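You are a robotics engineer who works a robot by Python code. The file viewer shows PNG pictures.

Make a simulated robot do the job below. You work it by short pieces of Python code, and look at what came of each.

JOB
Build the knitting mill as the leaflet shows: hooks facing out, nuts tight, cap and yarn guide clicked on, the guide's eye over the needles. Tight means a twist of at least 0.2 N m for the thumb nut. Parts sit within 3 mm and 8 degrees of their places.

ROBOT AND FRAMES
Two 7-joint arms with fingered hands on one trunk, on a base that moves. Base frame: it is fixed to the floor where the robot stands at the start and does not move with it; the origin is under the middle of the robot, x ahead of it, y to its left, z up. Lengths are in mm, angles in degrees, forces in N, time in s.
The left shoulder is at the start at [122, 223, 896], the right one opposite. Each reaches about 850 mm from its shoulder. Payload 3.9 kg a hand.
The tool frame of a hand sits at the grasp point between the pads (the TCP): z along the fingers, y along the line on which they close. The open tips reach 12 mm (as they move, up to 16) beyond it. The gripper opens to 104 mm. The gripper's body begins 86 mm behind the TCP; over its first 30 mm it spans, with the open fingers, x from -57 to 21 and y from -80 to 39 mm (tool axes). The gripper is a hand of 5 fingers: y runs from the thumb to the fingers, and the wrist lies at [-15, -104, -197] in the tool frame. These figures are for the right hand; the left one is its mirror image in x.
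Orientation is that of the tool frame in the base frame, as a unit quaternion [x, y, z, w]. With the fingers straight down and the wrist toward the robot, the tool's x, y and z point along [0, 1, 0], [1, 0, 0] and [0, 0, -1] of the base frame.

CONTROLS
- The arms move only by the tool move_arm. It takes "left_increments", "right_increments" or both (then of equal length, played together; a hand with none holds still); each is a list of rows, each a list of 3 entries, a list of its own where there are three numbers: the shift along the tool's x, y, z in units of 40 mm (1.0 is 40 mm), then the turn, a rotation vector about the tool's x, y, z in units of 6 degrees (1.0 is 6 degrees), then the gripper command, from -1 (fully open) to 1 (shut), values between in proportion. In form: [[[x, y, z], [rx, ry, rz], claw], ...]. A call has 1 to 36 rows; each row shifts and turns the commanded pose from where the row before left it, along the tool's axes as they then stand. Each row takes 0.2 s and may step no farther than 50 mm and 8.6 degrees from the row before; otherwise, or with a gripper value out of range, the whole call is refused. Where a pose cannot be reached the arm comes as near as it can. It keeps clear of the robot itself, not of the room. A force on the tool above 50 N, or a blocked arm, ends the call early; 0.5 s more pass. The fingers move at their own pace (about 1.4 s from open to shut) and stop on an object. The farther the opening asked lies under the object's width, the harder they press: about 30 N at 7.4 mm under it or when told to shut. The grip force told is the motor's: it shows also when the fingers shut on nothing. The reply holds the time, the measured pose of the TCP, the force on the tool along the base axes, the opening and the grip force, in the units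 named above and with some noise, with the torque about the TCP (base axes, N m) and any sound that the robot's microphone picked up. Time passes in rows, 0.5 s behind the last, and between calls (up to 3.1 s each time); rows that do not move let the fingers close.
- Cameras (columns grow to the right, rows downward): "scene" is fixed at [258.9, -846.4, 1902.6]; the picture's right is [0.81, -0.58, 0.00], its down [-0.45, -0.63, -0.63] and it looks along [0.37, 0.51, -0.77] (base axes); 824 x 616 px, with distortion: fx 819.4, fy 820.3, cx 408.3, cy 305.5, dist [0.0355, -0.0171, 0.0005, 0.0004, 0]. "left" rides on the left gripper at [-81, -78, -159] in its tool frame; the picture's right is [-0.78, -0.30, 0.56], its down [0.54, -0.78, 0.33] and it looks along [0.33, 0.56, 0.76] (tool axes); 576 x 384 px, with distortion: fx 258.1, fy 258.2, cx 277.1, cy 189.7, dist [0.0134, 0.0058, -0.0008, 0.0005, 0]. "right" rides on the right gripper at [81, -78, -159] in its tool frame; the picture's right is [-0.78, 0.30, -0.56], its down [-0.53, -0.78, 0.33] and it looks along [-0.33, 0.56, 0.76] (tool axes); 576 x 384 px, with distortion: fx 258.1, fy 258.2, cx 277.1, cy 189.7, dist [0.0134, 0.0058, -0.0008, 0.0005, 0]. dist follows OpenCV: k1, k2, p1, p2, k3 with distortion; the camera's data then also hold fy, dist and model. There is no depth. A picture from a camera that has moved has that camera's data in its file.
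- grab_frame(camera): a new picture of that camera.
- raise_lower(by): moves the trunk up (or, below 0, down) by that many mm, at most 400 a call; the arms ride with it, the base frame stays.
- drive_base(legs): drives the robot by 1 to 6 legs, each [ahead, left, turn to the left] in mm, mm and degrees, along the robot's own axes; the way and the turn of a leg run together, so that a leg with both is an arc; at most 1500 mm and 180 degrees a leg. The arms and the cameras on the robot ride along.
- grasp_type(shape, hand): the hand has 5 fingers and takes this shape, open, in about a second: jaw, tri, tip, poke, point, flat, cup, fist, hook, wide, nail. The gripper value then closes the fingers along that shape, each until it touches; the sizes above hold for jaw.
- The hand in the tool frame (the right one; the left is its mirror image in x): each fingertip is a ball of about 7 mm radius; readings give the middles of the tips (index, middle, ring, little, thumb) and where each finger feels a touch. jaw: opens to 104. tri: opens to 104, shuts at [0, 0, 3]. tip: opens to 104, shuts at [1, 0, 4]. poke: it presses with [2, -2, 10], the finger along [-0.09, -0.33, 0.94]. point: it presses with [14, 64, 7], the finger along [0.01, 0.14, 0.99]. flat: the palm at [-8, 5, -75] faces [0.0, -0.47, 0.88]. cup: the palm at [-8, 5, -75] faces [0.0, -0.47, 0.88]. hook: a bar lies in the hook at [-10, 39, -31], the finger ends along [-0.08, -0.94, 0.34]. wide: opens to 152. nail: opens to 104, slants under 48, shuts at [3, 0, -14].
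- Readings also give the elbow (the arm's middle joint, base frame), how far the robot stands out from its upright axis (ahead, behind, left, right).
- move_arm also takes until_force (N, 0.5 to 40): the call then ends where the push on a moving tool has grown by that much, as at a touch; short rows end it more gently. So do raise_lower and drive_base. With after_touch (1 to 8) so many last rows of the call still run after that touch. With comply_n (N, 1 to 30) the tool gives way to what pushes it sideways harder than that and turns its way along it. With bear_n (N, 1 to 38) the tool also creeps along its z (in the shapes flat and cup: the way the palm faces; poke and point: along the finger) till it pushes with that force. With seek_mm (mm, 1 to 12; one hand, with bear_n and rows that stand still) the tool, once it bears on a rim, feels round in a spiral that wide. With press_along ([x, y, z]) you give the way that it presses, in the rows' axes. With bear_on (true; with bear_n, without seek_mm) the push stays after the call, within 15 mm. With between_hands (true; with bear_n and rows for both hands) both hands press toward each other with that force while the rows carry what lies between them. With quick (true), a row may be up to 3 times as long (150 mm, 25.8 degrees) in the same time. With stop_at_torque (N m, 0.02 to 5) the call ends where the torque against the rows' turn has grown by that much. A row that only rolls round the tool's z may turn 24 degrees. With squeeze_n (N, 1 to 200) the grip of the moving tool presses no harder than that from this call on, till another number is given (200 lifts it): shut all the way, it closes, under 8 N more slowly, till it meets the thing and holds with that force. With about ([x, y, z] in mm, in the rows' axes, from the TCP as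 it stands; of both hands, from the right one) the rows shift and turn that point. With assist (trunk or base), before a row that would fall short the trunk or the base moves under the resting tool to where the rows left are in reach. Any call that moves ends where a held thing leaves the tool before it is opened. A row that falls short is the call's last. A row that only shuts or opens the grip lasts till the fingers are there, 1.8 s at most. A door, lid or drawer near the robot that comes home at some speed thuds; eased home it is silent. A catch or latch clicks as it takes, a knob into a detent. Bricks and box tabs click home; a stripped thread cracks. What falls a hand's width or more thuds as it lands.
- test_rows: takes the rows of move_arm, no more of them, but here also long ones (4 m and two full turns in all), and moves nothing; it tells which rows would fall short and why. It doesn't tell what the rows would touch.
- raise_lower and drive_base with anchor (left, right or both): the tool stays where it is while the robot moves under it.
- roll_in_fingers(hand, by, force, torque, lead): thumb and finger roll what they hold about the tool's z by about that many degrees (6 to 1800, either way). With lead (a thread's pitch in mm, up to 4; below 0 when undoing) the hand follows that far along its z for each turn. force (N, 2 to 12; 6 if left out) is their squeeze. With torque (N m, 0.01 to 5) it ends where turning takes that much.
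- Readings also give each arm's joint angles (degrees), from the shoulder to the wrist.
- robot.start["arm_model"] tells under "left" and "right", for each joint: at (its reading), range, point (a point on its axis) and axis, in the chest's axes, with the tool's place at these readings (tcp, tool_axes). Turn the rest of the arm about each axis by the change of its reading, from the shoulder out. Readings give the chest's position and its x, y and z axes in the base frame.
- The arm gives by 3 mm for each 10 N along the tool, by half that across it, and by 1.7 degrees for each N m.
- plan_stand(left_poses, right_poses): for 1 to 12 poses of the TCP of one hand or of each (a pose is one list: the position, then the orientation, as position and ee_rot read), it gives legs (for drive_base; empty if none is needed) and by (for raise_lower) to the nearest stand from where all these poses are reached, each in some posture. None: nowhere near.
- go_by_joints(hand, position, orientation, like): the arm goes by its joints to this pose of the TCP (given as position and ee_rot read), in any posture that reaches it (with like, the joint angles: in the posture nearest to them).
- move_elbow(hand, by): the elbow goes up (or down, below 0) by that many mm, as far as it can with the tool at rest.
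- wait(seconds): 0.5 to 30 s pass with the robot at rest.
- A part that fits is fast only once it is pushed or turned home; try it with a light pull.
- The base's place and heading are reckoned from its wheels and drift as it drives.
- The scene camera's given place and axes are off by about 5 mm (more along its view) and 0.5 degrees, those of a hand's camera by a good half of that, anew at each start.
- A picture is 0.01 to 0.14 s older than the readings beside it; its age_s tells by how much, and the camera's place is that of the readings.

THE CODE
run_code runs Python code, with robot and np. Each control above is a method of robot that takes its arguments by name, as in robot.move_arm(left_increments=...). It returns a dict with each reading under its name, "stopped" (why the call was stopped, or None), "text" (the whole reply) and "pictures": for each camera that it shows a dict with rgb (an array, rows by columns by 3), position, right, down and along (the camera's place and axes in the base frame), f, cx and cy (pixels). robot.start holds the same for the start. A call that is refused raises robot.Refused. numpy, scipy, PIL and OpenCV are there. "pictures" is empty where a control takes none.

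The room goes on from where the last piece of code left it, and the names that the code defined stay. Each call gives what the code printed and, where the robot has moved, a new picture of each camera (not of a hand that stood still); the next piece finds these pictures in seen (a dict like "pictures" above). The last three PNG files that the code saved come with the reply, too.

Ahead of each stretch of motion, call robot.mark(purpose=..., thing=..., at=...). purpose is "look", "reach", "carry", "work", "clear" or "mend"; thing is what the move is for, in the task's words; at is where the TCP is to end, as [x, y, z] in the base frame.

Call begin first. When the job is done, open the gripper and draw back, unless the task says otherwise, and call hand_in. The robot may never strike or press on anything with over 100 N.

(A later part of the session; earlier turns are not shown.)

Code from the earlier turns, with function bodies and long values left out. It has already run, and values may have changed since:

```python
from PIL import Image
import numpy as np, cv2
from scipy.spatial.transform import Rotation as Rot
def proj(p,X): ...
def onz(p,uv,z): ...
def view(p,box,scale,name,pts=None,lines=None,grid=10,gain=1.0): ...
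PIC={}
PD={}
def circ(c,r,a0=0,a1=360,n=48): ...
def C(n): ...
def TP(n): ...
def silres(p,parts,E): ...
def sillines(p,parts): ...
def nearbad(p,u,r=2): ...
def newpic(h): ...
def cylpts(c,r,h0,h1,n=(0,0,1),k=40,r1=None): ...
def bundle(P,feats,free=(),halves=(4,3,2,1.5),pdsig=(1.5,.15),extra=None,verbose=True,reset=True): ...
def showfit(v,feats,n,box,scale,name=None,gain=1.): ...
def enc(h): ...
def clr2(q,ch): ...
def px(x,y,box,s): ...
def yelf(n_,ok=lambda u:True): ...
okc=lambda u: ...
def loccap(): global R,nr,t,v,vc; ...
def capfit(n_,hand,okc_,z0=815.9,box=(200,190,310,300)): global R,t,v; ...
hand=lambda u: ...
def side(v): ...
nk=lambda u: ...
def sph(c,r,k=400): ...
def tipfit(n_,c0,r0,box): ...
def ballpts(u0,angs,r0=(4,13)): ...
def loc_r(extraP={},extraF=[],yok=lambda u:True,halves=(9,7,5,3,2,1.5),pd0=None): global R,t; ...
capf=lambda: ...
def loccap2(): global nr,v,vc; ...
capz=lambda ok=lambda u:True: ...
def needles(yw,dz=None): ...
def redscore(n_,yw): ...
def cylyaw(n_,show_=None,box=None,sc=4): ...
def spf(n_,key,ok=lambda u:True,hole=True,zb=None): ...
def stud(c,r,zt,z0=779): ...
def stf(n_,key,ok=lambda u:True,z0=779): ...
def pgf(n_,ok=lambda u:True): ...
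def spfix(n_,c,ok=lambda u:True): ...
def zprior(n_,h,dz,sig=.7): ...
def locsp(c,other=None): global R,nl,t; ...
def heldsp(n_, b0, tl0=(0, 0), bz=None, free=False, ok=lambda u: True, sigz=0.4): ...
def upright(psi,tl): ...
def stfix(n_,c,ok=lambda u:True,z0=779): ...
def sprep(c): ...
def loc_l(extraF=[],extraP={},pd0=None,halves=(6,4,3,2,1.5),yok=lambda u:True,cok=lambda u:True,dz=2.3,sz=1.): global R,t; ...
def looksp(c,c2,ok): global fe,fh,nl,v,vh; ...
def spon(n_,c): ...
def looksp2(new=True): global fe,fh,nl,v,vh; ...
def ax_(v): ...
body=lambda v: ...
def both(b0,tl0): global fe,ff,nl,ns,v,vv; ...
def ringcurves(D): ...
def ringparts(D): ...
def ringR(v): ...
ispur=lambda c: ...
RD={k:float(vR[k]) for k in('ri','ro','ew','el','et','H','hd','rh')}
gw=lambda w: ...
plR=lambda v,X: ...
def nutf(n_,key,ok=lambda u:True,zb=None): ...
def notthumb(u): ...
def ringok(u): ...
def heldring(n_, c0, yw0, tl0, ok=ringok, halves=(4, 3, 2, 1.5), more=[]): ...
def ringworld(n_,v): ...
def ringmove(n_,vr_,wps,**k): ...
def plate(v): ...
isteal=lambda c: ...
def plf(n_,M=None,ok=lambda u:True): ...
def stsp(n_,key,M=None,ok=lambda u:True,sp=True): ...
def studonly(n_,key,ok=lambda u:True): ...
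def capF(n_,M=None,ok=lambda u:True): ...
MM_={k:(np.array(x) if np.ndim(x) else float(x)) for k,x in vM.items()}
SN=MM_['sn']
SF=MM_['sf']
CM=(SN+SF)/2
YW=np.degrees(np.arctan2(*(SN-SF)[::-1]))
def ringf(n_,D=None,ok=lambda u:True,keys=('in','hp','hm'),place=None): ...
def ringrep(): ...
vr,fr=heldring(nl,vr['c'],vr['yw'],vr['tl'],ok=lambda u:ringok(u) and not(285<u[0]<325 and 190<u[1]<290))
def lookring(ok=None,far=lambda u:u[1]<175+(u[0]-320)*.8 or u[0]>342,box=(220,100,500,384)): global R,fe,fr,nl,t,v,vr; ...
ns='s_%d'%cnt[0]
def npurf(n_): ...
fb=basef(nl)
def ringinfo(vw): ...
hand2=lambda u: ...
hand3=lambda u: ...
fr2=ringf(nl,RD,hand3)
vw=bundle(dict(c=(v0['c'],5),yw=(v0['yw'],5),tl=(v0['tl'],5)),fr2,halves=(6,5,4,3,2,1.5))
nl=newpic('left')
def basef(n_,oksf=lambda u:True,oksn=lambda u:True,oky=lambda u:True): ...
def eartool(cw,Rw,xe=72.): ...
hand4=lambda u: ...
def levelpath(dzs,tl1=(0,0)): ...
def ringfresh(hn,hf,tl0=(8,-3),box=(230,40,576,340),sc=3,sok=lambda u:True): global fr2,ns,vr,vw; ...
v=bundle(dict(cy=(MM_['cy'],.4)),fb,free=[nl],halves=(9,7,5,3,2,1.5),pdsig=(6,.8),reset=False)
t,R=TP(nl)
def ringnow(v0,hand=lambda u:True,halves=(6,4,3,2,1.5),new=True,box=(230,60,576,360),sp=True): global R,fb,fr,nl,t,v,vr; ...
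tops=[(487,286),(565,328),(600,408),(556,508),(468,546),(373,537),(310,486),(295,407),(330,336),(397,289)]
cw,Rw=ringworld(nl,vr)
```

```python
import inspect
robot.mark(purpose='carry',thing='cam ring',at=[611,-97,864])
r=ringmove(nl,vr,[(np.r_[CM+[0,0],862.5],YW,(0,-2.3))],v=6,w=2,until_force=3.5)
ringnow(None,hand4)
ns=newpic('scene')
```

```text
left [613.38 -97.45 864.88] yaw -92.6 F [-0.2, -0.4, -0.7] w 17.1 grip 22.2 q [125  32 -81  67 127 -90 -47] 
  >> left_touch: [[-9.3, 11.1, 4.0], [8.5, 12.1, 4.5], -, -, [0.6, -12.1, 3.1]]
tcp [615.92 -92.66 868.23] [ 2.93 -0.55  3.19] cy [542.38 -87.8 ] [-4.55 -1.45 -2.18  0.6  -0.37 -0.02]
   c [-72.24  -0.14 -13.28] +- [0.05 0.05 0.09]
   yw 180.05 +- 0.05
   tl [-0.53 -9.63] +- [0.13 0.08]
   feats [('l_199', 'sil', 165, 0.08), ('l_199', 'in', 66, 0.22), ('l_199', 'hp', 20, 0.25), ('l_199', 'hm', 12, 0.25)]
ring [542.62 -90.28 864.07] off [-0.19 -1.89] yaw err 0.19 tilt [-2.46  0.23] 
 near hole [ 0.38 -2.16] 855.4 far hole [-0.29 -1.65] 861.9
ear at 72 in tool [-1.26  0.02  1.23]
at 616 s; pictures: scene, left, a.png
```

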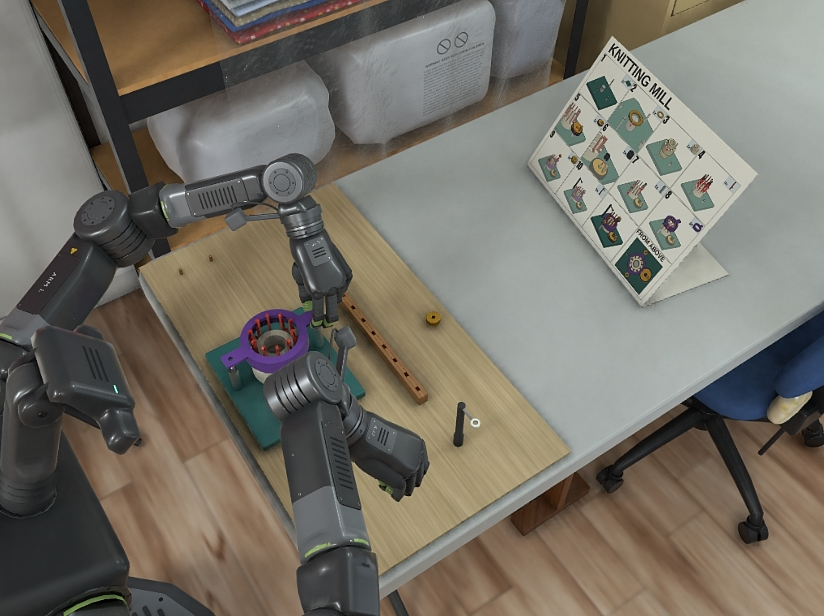

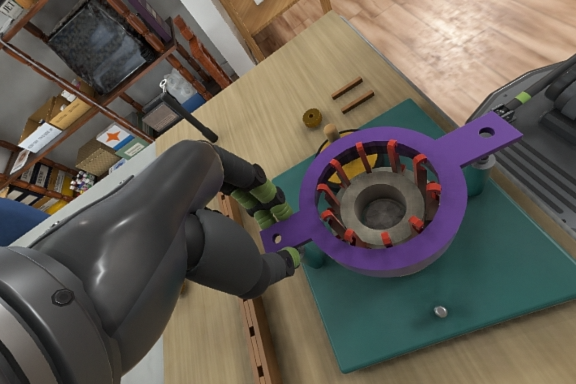

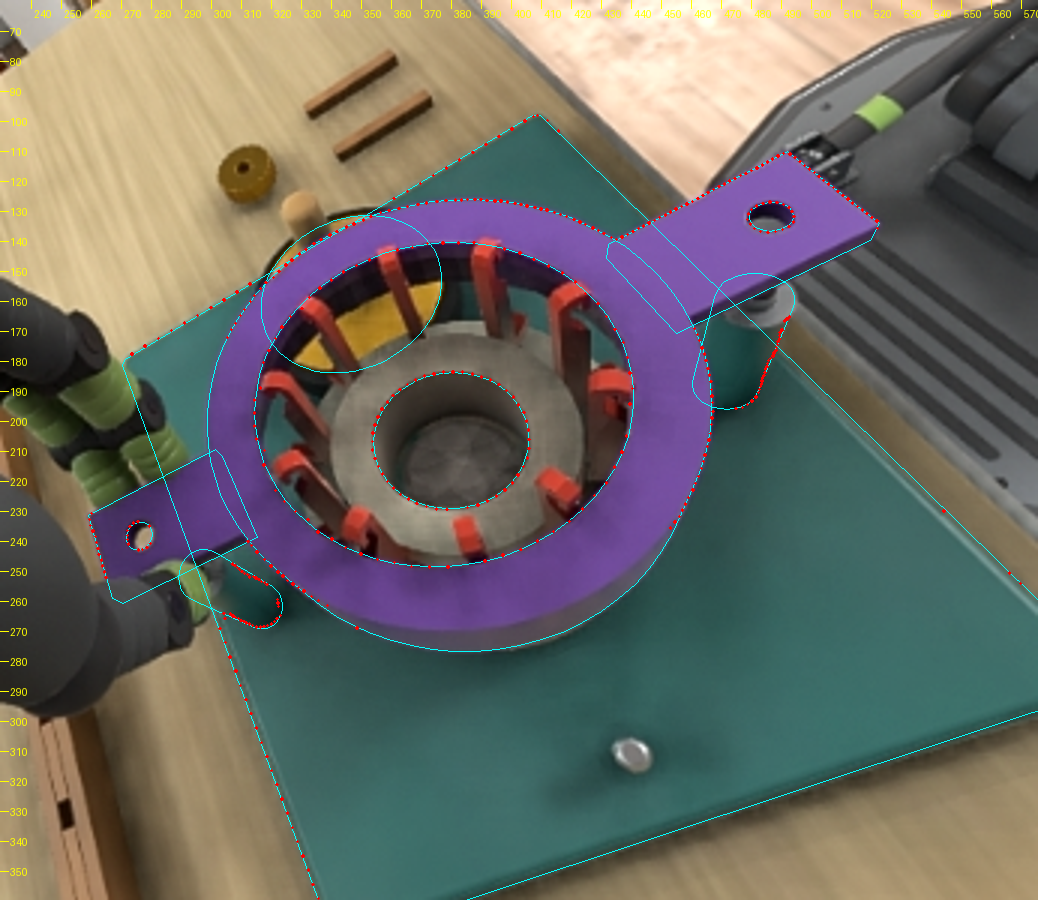

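```python
cw,Rw=ringworld(nl,vr)
pl=lambda X:cw+X@Rw.T
L=[pl(c) for c in ringcurves(RD).values()]
ps=C(ns)
L+=sillines(ps,[pl(b) for b in ringparts(RD)])+sillines(ps,stud(SN,3,847.5,828.5))+sillines(ps,[cylpts(np.r_[SN,0],7.45,778.5,828.5)])+sillines(ps,plate(MM_))
view(ps,(200,295,370,455),6,'a.png',lines=L,gain=1.2)
view(ps,(210,330,260,400),14,'b.png',gain=1.3)
print(PD.get(ns),[k for k in PD if k.startswith('s')][-5:])
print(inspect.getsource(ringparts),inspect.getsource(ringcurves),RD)
```

```text
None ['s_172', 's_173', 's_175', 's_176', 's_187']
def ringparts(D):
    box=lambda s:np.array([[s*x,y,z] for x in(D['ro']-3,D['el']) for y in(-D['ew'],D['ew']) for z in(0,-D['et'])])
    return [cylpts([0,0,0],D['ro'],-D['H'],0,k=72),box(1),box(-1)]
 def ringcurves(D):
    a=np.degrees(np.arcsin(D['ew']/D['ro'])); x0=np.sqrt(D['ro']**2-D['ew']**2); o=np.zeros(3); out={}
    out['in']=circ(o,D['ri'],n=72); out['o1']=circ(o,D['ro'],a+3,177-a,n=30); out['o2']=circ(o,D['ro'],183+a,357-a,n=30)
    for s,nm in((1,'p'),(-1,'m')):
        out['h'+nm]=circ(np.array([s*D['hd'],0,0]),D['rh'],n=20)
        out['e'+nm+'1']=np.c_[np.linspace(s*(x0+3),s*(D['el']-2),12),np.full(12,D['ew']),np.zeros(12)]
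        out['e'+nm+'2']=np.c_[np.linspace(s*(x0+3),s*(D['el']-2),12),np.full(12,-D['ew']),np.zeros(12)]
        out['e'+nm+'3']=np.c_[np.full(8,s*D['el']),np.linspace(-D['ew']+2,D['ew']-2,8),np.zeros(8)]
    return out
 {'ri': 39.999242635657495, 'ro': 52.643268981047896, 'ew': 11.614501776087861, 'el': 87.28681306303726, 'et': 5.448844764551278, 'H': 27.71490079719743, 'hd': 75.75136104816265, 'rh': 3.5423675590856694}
at 616 s; pictures: a.png, b.png
```

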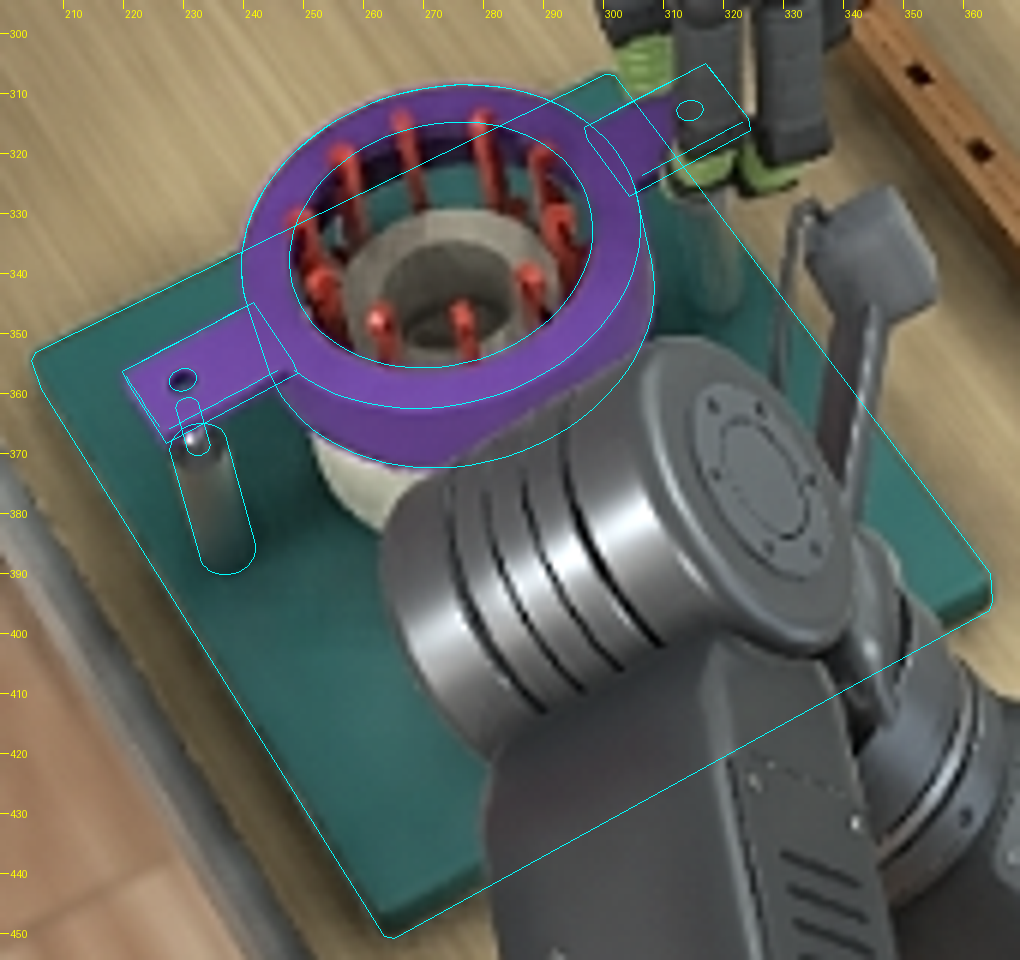

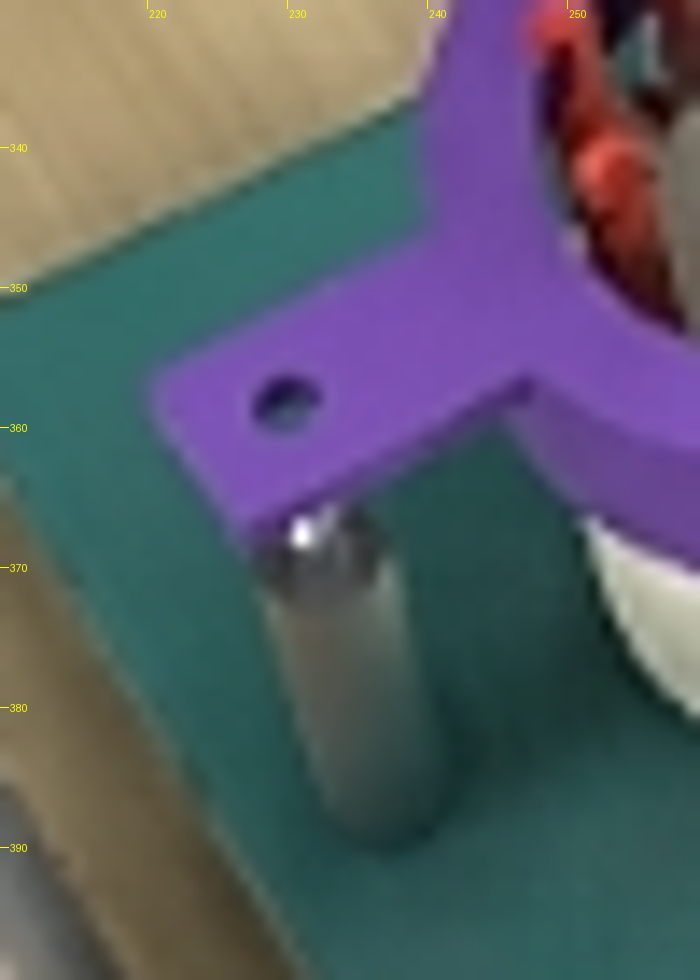

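```python
def ringjoint(nl_,ns_,hand=hand4,sok=None,free_s=True):
    cw,Rw=ringworld(nl_,vr); yw=np.degrees(np.arctan2(Rw[1,0],Rw[0,0]))%360
    tl=np.degrees([-Rw[1,2],Rw[0,2]])
    sok=sok or (lambda u:u[0]<307 and not(u[0]>275 and u[1]>350))
    npur=npurf(nl_)
    f_l=basef(nl_,oksf=lambda u:u[0]>304 and u[1]>246,oksn=lambda u:u[1]>165,oky=lambda u:False)+[dict(n=nl_,kind='c',t='cI',f=lambda v:circ(np.r_[v['cy'],838.66],18.2,n=50),ok=lambda u:npur(u) and not nearbad(PIC[nl_],u),sig=.6)]+ringf(nl_,RD,hand)
    nps=npurf(ns_)
    f_s=ringf(ns_,RD,sok,keys=('in','hp'))+plf(ns_,MM_,nps)+[dict(n=ns_,kind='c',t='cI',f=lambda v:circ(np.r_[v['cy'],838.66],18.2,n=50),ok=lambda u:u[1]<343,sig=.6)]
    keep=PD[nl_].copy()
    vv=bundle(dict(c=(cw,3),yw=(yw,2),tl=(tl,2),cy=([542.5,-87.9],.3)),f_l+f_s,free=[nl_]+([ns_] if free_s else []),halves=(2.5,2,1.5),pdsig=(6,.5),reset=False)
    ringinfo(vv); return vv,f_l,f_s
keep=PD[nl].copy()
vj,f_l,f_s=ringjoint(nl,ns)
showfit(vj,f_s,ns,(200,295,370,455),6,'a.png')
print(TP(nl)[0],TP(nl)[0]-enc('left')[0])
```

```text
c [542.62 -90.32 864.16] +- [0.11 0.16 0.18]
   yw 178.13 +- 0.06
   tl [-0.14 -2.46] +- [0.15 0.09]
   cy [542.42 -87.87] +- [0.12 0.15]
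   pd l_199 [-4.75 -1.67 -2.13  0.65 -0.42 -0.02]
   pd s_200 [  1.53 -10.82   4.09   0.44   0.1    0.16]
   feats [('l_199', 'plate', 53, 0.2), ('l_199', 'yel', 0, None), ('l_199', 'sf', 36, 0.52), ('l_199', 'sn', 31, 0.27), ('l_199', 'cI', 49, 0.29), ('l_199', 'sil', 165, 0.08), ('l_199', 'in', 66, 0.22), ('l_199', 'hp', 20, 0.25), ('l_199', 'hm', 12, 0.26), ('s_200', 'sil', 79, 0.09), ('s_200', 'in', 60, 0.16), ('s_200', 'hp', 20, 0.17), ('s_200', 'plate', 21, 0.07), ('s_200', 'cI', 24, 0.08)]
top [542.62 -90.32 864.16] off [-0.19 -1.93] normal [-0.04  0.    1.  ] ear dir 0.18929907091347786 
 near hole [ 0.38 -2.2 ] 855.5 far hole [-0.29 -1.68] 862.0
 lip under 90 [ 541.55 -130.31  858.71] skirt bottom [ 542.18 -140.36  836.54]
 lip under 270 [544.16 -50.36 858.62] skirt bottom [545.44 -40.42 836.43]
[615.94 -92.74 868.26] [ 2.95 -0.63  3.22]
at 616 s; pictures: a.png
```

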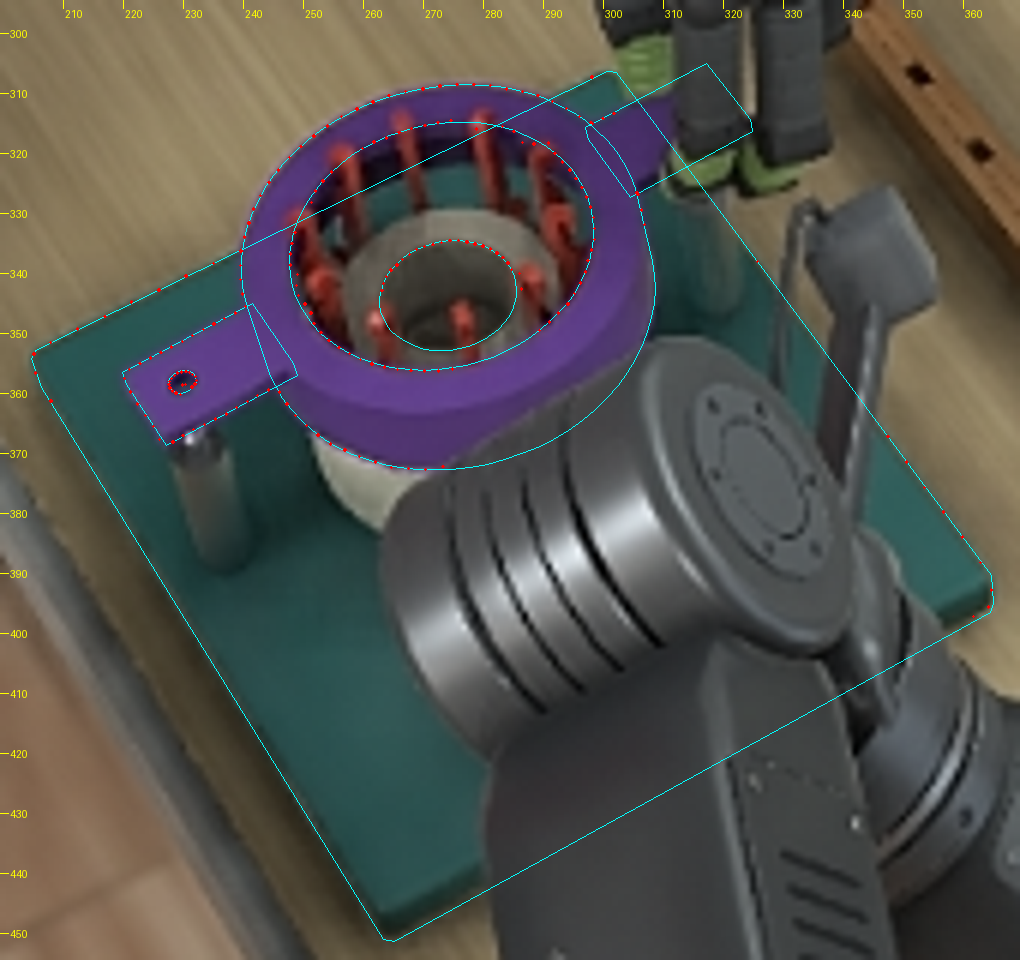

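```python
r=ringmove(nl,vr,[(np.r_[542.7,-88.0,858.6],YW,(0,-1.8))],v=3,w=1,until_force=3.5)
ringnow(None,hand4)
ns=newpic('scene'); PD[ns]=PD['s_200'].copy()
vj,f_l,f_s=ringjoint(nl,ns)
```

```text
left [613.49 -94.86 859.65] yaw -93.3 F [-0.7, -0.2, -1.4] w 17.1 grip 21.6 q [125  32 -81  66 127 -90 -48] 
  >> left_touch: [[-9.2, 11.8, 3.4], [8.6, 10.3, 3.3], -, -, [-1.5, -13.3, 3.0]]
tcp [616.7  -90.32 861.06] [ 3.36 -0.85  2.92] cy [542.47 -87.82] [-4.43 -0.58 -0.34  0.61 -0.36  0.15]
   c [-72.4   -4.49 -14.68] +- [0.05 0.05 0.09]
   yw 183.63 +- 0.06
   tl [ -0.33 -10.82] +- [0.13 0.08]
   feats [('l_201', 'sil', 153, 0.09), ('l_201', 'in', 66, 0.2), ('l_201', 'hp', 19, 0.17), ('l_201', 'hm', 12, 0.26)]
ring [542.82 -91.63 856.85] off [ 0.01 -3.24] yaw err 3.27 tilt [-2.61 -0.12] 
 near hole [ 0.58 -7.55] 848.0 far hole [-0.06  1.1 ] 854.8
ear at 72 in tool [-1.82 -0.11  1.21]
   c [542.66 -91.64 856.84] +- [0.15 0.11 0.15]
   yw 181.23 +- 0.08
   tl [ 0.13 -2.69] +- [0.13 0.11]
   cy [542.39 -87.82] +- [0.14 0.13]
   pd l_201 [-4.07 -0.87 -0.41  0.66 -0.29  0.12]
   pd s_202 [  0.45 -11.78   3.47   0.47   0.06   0.2 ]
   feats [('l_201', 'plate', 49, 0.16), ('l_201', 'yel', 0, None), ('l_201', 'sf', 26, 0.32), ('l_201', 'sn', 27, 0.22), ('l_201', 'cI', 46, 0.31), ('l_201', 'sil', 153, 0.09), ('l_201', 'in', 66, 0.2), ('l_201', 'hp', 19, 0.18), ('l_201', 'hm', 12, 0.26), ('s_202', 'sil', 70, 0.08), ('s_202', 'in', 53, 0.18), ('s_202', 'hp', 20, 0.09), ('s_202', 'plate', 23, 0.07), ('s_202', 'cI', 24, 0.09)]
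top [542.66 -91.64 856.84] off [-0.15 -3.25] normal [-0.05 -0.    1.  ] ear dir 3.2869555942455975 
 near hole [ 0.43 -7.59] 847.8 far hole [-0.22  1.12] 855.0
 lip under 90 [ 543.78 -131.62  851.29] skirt bottom [ 545.04 -141.56  829.11]
 lip under 270 [542.06 -51.64 851.4 ] skirt bottom [542.88 -41.59 829.24]
at 617 s; pictures: scene, left, a.png
```

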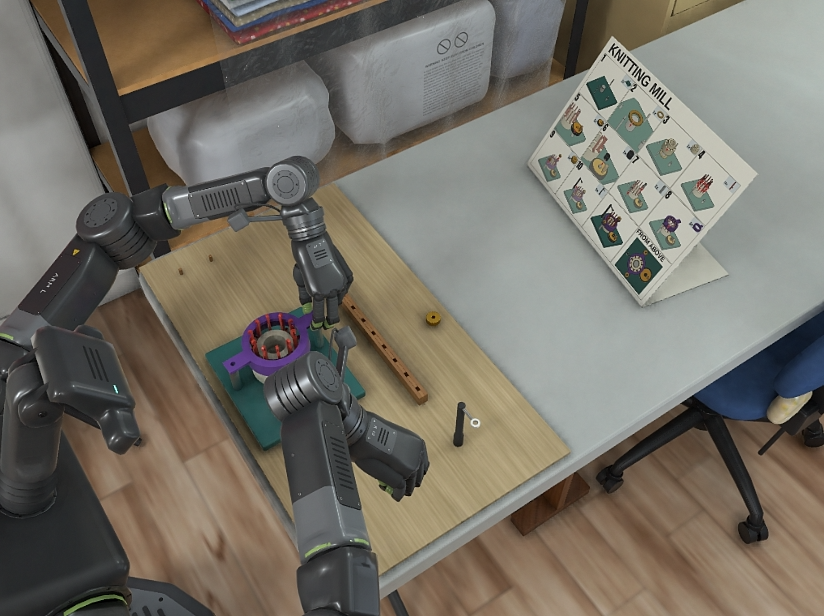

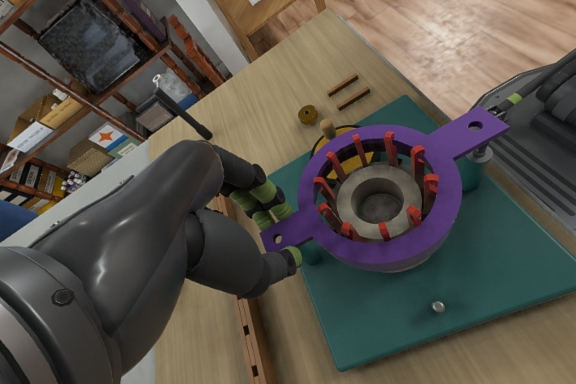

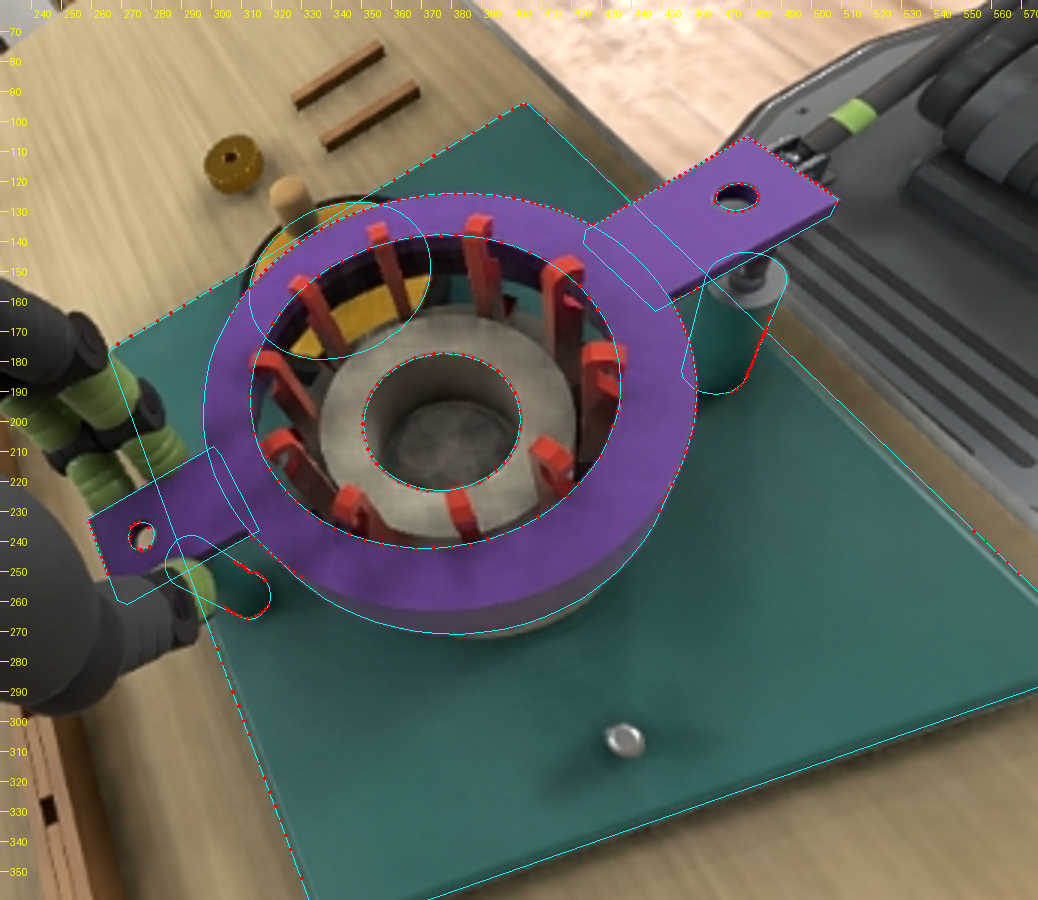

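```python
r=ringmove(nl,vr,[(np.r_[542.7,-88.2,854.6],YW+0.1,(0,-2.6))],v=2,w=1,until_force=4)
ringnow(None,hand4)
ns0=ns; ns=newpic('scene'); PD[ns]=PD[ns0].copy()
vj,f_l,f_s=ringjoint(nl,ns)
```

```text
left [611.54 -97.85 856.57] yaw -96.0 F [0.0, -0.2, -1.4] w 17.2 grip 22.3 q [124  31 -80  65 127 -92 -50] 
  >> left_touch: [[-9.9, 12.3, 3.2], [8.6, 10.2, 3.1], -, -, [-2.0, -13.0, 3.1]]
tcp [616.29 -91.12 858.03] [5.07 1.11 2.6 ] cy [542.55 -88.09] [-5.28  1.67 -1.48  0.71 -0.52  0.2 ]
   c [-72.45  -2.95 -13.57] +- [0.05 0.05 0.09]
   yw 182.31 +- 0.05
   tl [ -0.03 -10.02] +- [0.13 0.08]
   feats [('l_203', 'sil', 156, 0.09), ('l_203', 'in', 66, 0.19), ('l_203', 'hp', 20, 0.24), ('l_203', 'hm', 12, 0.15)]
ring [542.68 -87.41 854.89] off [-0.13  0.98] yaw err -0.8 tilt [-1.88 -0.48] 
 near hole [0.41 2.07] 847.0 far hole [-0.31 -0.02] 851.9
ear at 72 in tool [-1.6   0.04  1.05]
   c [542.57 -87.26 854.88] +- [0.12 0.14 0.16]
   yw 177.21 +- 0.07
   tl [ 0.46 -1.98] +- [0.14 0.09]
   cy [542.5  -87.95] +- [0.12 0.13]
   pd l_203 [-4.79  1.74 -1.67  0.7  -0.41  0.21]
   pd s_204 [ 0.7  -8.4   5.38  0.35  0.07  0.14]
   feats [('l_203', 'plate', 50, 0.19), ('l_203', 'yel', 0, None), ('l_203', 'sf', 23, 0.56), ('l_203', 'sn', 18, 0.16), ('l_203', 'cI', 47, 0.26), ('l_203', 'sil', 156, 0.09), ('l_203', 'in', 66, 0.2), ('l_203', 'hp', 20, 0.25), ('l_203', 'hm', 12, 0.16), ('s_204', 'sil', 77, 0.1), ('s_204', 'in', 56, 0.17), ('s_204', 'hp', 19, 0.21), ('s_204', 'plate', 23, 0.11), ('s_204', 'cI', 24, 0.08)]
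top [542.57 -87.26 854.88] off [-0.24  1.13] normal [-0.03 -0.01  1.  ] ear dir -0.7429845599161808 
 near hole [0.3  2.15] 846.9 far hole [-0.42  0.21] 852.0
 lip under 90 [ 540.82 -127.17  849.  ] skirt bottom [ 541.1  -136.98  826.72]
 lip under 270 [544.7  -47.26 849.77] skirt bottom [545.95 -37.1  827.69]
at 619 s; pictures: scene, left, a.png
```

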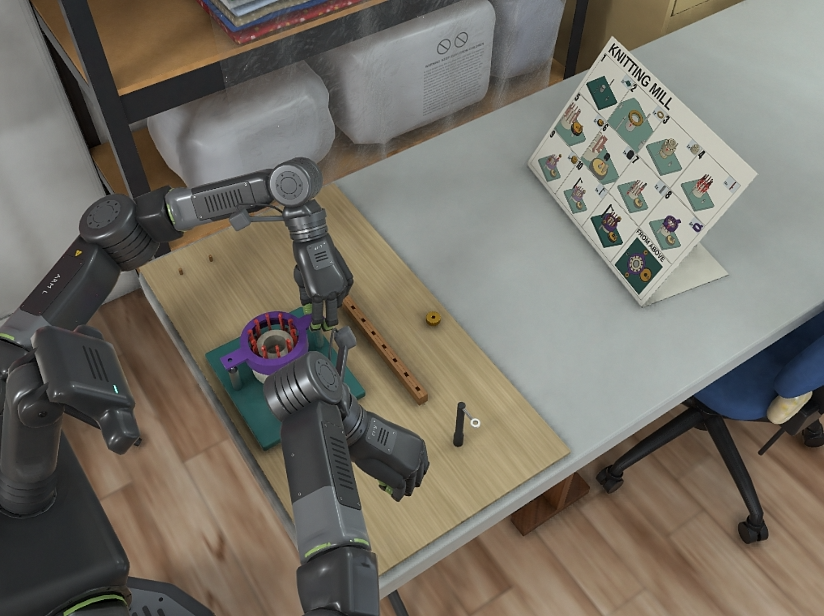

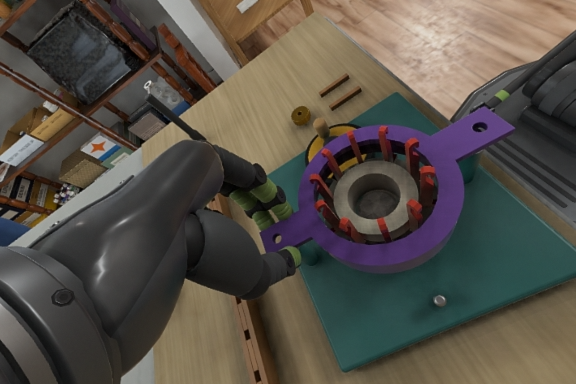

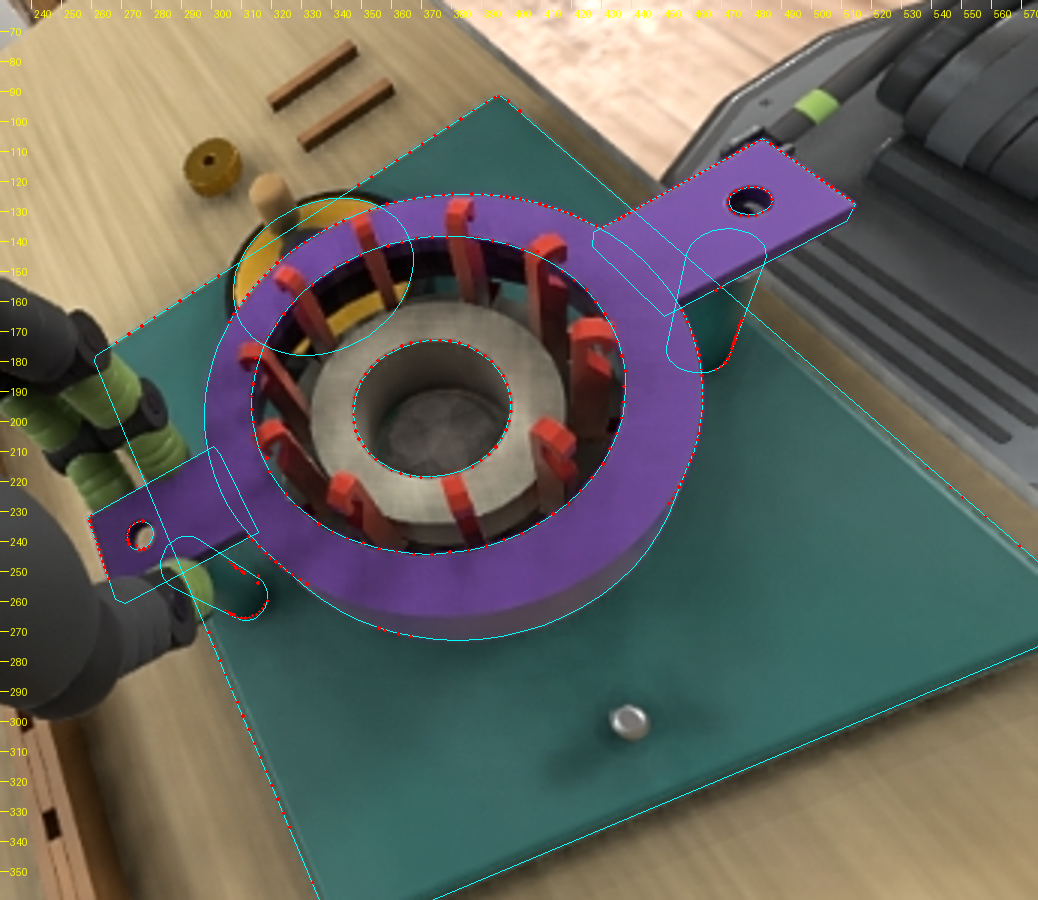

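```python
p=C(nl)
a=view(p,(460,110,500,150),18,None,gain=1.6)
b=view(p,(460,110,500,150),18,None,gain=1.6,lines=[circ(np.r_[SN,847.5],2),circ(np.r_[SN,846.5],3),circ(vj['c']+ringR(vj)@[RD['hd'],0,-RD['et']],3.55)])
im=Image.new('RGB',(1440,720)); im.paste(a,(0,0)); im.paste(b,(720,0)); im.save('a.png')
view(C(ns),(210,340,260,400),14,'b.png',gain=1.3)
```

```text
at 619 s; pictures: a.png, b.png
```

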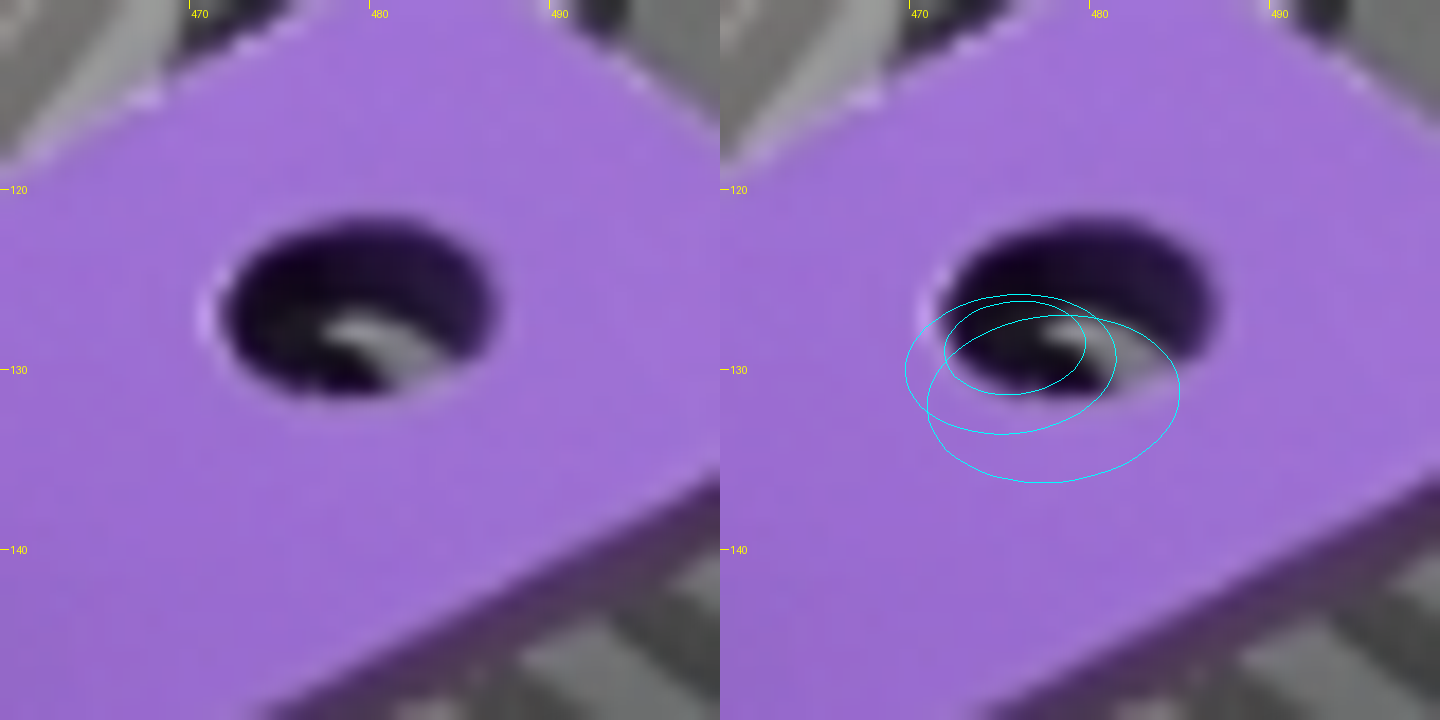

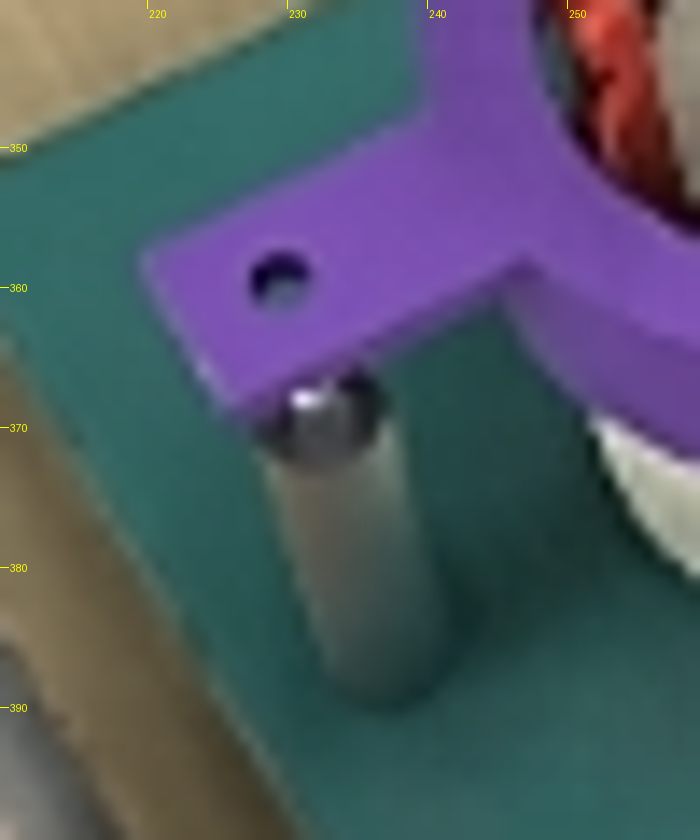

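```python
cw,Rw=ringworld(nl,vr)
r=ringmove(nl,vr,[(np.r_[542.75,-88.7,853.8],YW+0.25,(0.2,-1.9),1.0),(np.r_[542.75,-88.5,847.0],YW+0.2,(0.1,-1.6),2.0)],v=2,w=.4,until_force=4)
ringnow(None,hand4)
ns0=ns; ns=newpic('scene'); PD[ns]=PD[ns0].copy()
vj,f_l,f_s=ringjoint(nl,ns)
```

```text
left [612.24 -96.74 848.98] yaw -95.0 F [-1.6, 0.1, -0.1] w 16.6 grip 22.3 q [122  31 -81  66 127 -90 -50] 
  >> left_touch: [[-8.4, 11.0, 4.4], [8.7, 11.3, 3.9], -, -, [0.9, -12.1, 2.8]]
tcp [616.5  -91.16 849.53] [ 4.75 -0.39  1.74] cy [542.62 -87.81] [-4.94  1.52 -0.29  0.51 -0.52  0.14]
   c [-71.31  -4.2  -15.61] +- [0.11 0.08 0.12]
   yw 181.63 +- 0.1
   tl [ -3.16 -10.13] +- [0.19 0.2 ]
   feats [('l_205', 'sil', 125, 0.25), ('l_205', 'in', 42, 0.59), ('l_205', 'hp', 5, 0.27), ('l_205', 'hm', 18, 0.66)]
ring [543.54 -89.81 844.96] off [ 0.72 -1.42] yaw err -0.38 tilt [-1.14  2.91] 
 near hole [ 1.14 -1.2 ] 837.8 far hole [ 0.52 -2.19] 841.2
ear at 72 in tool [-0.45  1.8   3.08]
   c [543.33 -89.35 845.84] +- [0.22 0.2  0.22]
   yw 177.75 +- 0.11
   tl [-3.08 -1.39] +- [0.22 0.2 ]
   cy [542.34 -87.86] +- [0.21 0.19]
   pd l_205 [-4.38  0.85 -1.22  0.69 -0.34  0.18]
   pd s_206 [  4.63   0.3  -10.3    0.02   0.11  -0.06]
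   feats [('l_205', 'plate', 50, 0.08), ('l_205', 'yel', 0, None), ('l_205', 'sf', 15, 0.22), ('l_205', 'sn', 16, 0.24), ('l_205', 'cI', 46, 0.41), ('l_205', 'sil', 122, 0.27), ('l_205', 'in', 42, 0.71), ('l_205', 'hp', 5, 0.28), ('l_205', 'hm', 18, 0.56), ('s_206', 'sil', 13, 0.38), ('s_206', 'in', 23, 0.61), ('s_206', 'hp', 11, 0.64), ('s_206', 'plate', 21, 0.13), ('s_206', 'cI', 25, 0.56)]
top [543.33 -89.35 845.84] off [ 0.51 -0.95] normal [-0.02  0.05  1.  ] ear dir -0.15425179331390382 
 near hole [ 0.95 -1.05] 838.4 far hole [ 0.34 -1.44] 842.4
 lip under 90 [ 541.87 -129.55  842.46] skirt bottom [ 542.01 -140.73  820.83]
 lip under 270 [545.06 -49.73 838.24] skirt bottom [545.99 -40.94 815.55]
at 621 s; pictures: scene, left, a.png
```

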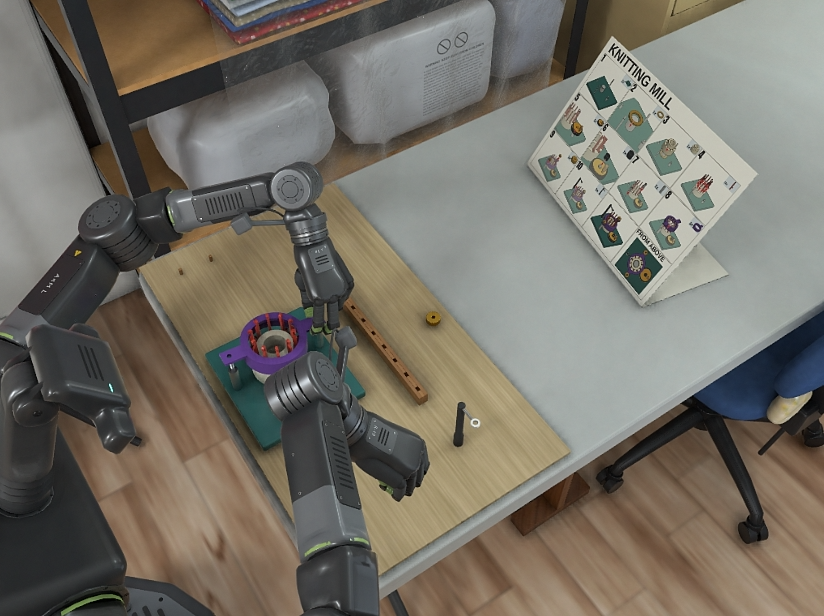

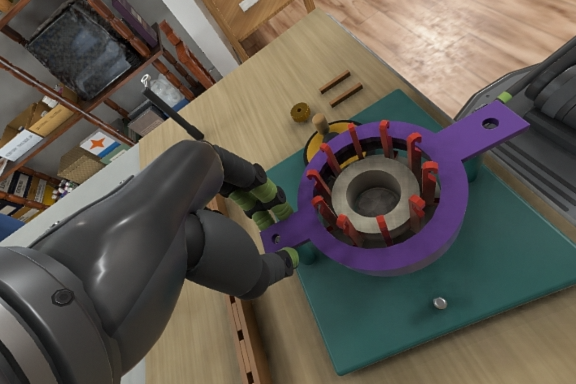

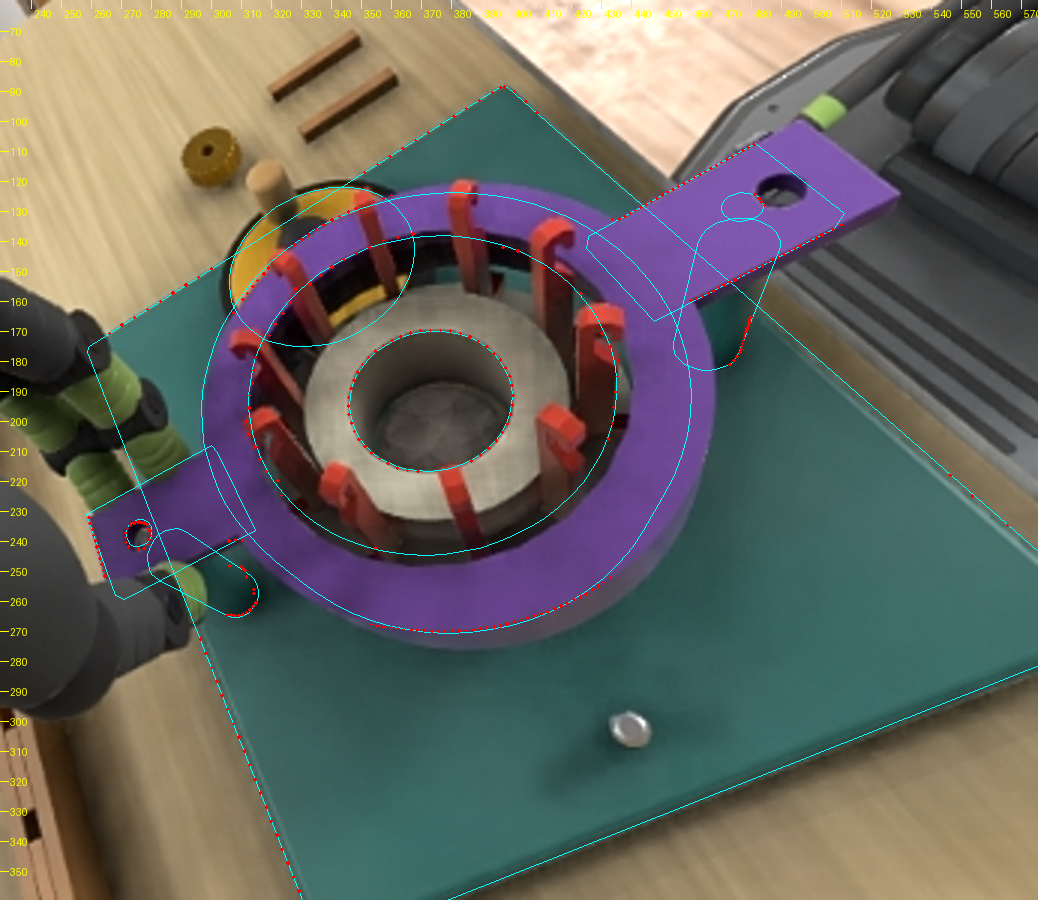

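```python
def ringset(n_,cw,yw,tl):
    t_,R_=TP(n_); Fm=R_@np.diag([1,-1,-1.]); Rw=ringR(dict(yw=yw,tl=tl)); Rl=Fm.T@Rw
    y=np.degrees(np.arctan2(Rl[1,0],Rl[0,0]))%360; rv=Rot.from_matrix(Rl@Rot.from_euler('z',-y,degrees=True).as_matrix()).as_rotvec()
    return dict(c=Fm.T@(np.array(cw)-t_),yw=y,tl=np.degrees(rv[:2]))
g0=ringset(nl,[542.7,-87.5,851.3],YW-.6,(0,1.4))
vr,fr=heldring(nl,g0['c'],g0['yw'],g0['tl'],ok=hand4,halves=(5,4,3,2,1.5)); ringrep()
PD[ns]=PD['s_204'].copy()
vj,f_l,f_s=ringjoint(nl,ns)
showfit(vj,f_l,nl,(230,60,576,360),3,'a.png',gain=1.3)
def holes(n_,vj,s=16,r=18,name='b.png'):
    p=C(n_); ims=[]
    for sg,S in((1,SN),(-1,SF)):
        hc=vj['c']+ringR(vj)@[sg*RD['hd'],0,0]; u=proj(p,hc)[0].astype(int); box=(u[0]-r,u[1]-r,u[0]+r,u[1]+r)
        ims.append(view(p,box,s,None,gain=1.8)); ims.append(view(p,box,s,None,gain=1.8,lines=[circ(np.r_[S,847.5],2),circ(np.r_[S,846.5],3),circ(hc-[0,0,RD['et']],3.55)]))
    w=2*r*s; im=Image.new('RGB',(2*w,2*w))
    for i,a in enumerate(ims): im.paste(a,((i%2)*w,(i//2)*w))
    im.save(name)
holes(nl,vj)
```

```text
c [-72.18   0.32  -7.96] +- [0.04 0.04 0.08]
   yw 179.57 +- 0.05
   tl [-0.58 -5.34] +- [0.13 0.08]
   feats [('l_205', 'sil', 161, 0.08), ('l_205', 'in', 63, 0.24), ('l_205', 'hp', 20, 0.37), ('l_205', 'hm', 18, 0.28)]
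ring [543.94 -85.07 853.33] off [1.13 3.33] yaw err -2.48 tilt [ 3.26 -0.04] 
 near hole [1.4  6.58] 852.2 far hole [0.23 0.08] 843.6
   c [544.1  -85.41 852.78] +- [0.19 0.16 0.17]
   yw 175.28 +- 0.06
   tl [0.11 3.43] +- [0.14 0.12]
   cy [542.54 -87.88] +- [0.18 0.15]
   pd l_205 [-4.88  1.1  -0.34  0.6  -0.51  0.12]
   pd s_206 [  0.56 -16.47   2.71   0.69   0.04   0.1 ]
   feats [('l_205', 'plate', 52, 0.14), ('l_205', 'yel', 0, None), ('l_205', 'sf', 16, 0.54), ('l_205', 'sn', 16, 0.3), ('l_205', 'cI', 46, 0.31), ('l_205', 'sil', 161, 0.08), ('l_205', 'in', 63, 0.22), ('l_205', 'hp', 20, 0.36), ('l_205', 'hm', 18, 0.28), ('s_206', 'sil', 81, 0.09), ('s_206', 'in', 51, 0.21), ('s_206', 'hp', 20, 0.13), ('s_206', 'plate', 23, 0.06), ('s_206', 'cI', 25, 0.09)]
top [544.1  -85.41 852.78] off [1.29 2.98] normal [ 0.06 -0.    1.  ] ear dir -2.67091092388614 
 near hole [1.58 6.49] 851.9 far hole [ 0.35 -0.51] 842.8
 lip under 90 [ 540.49 -125.27  847.41] skirt bottom [ 538.34 -135.19  825.28]
 lip under 270 [547.06 -45.54 847.17] skirt bottom [546.56 -35.53 824.98]
at 621 s; pictures: a.png, b.png
```

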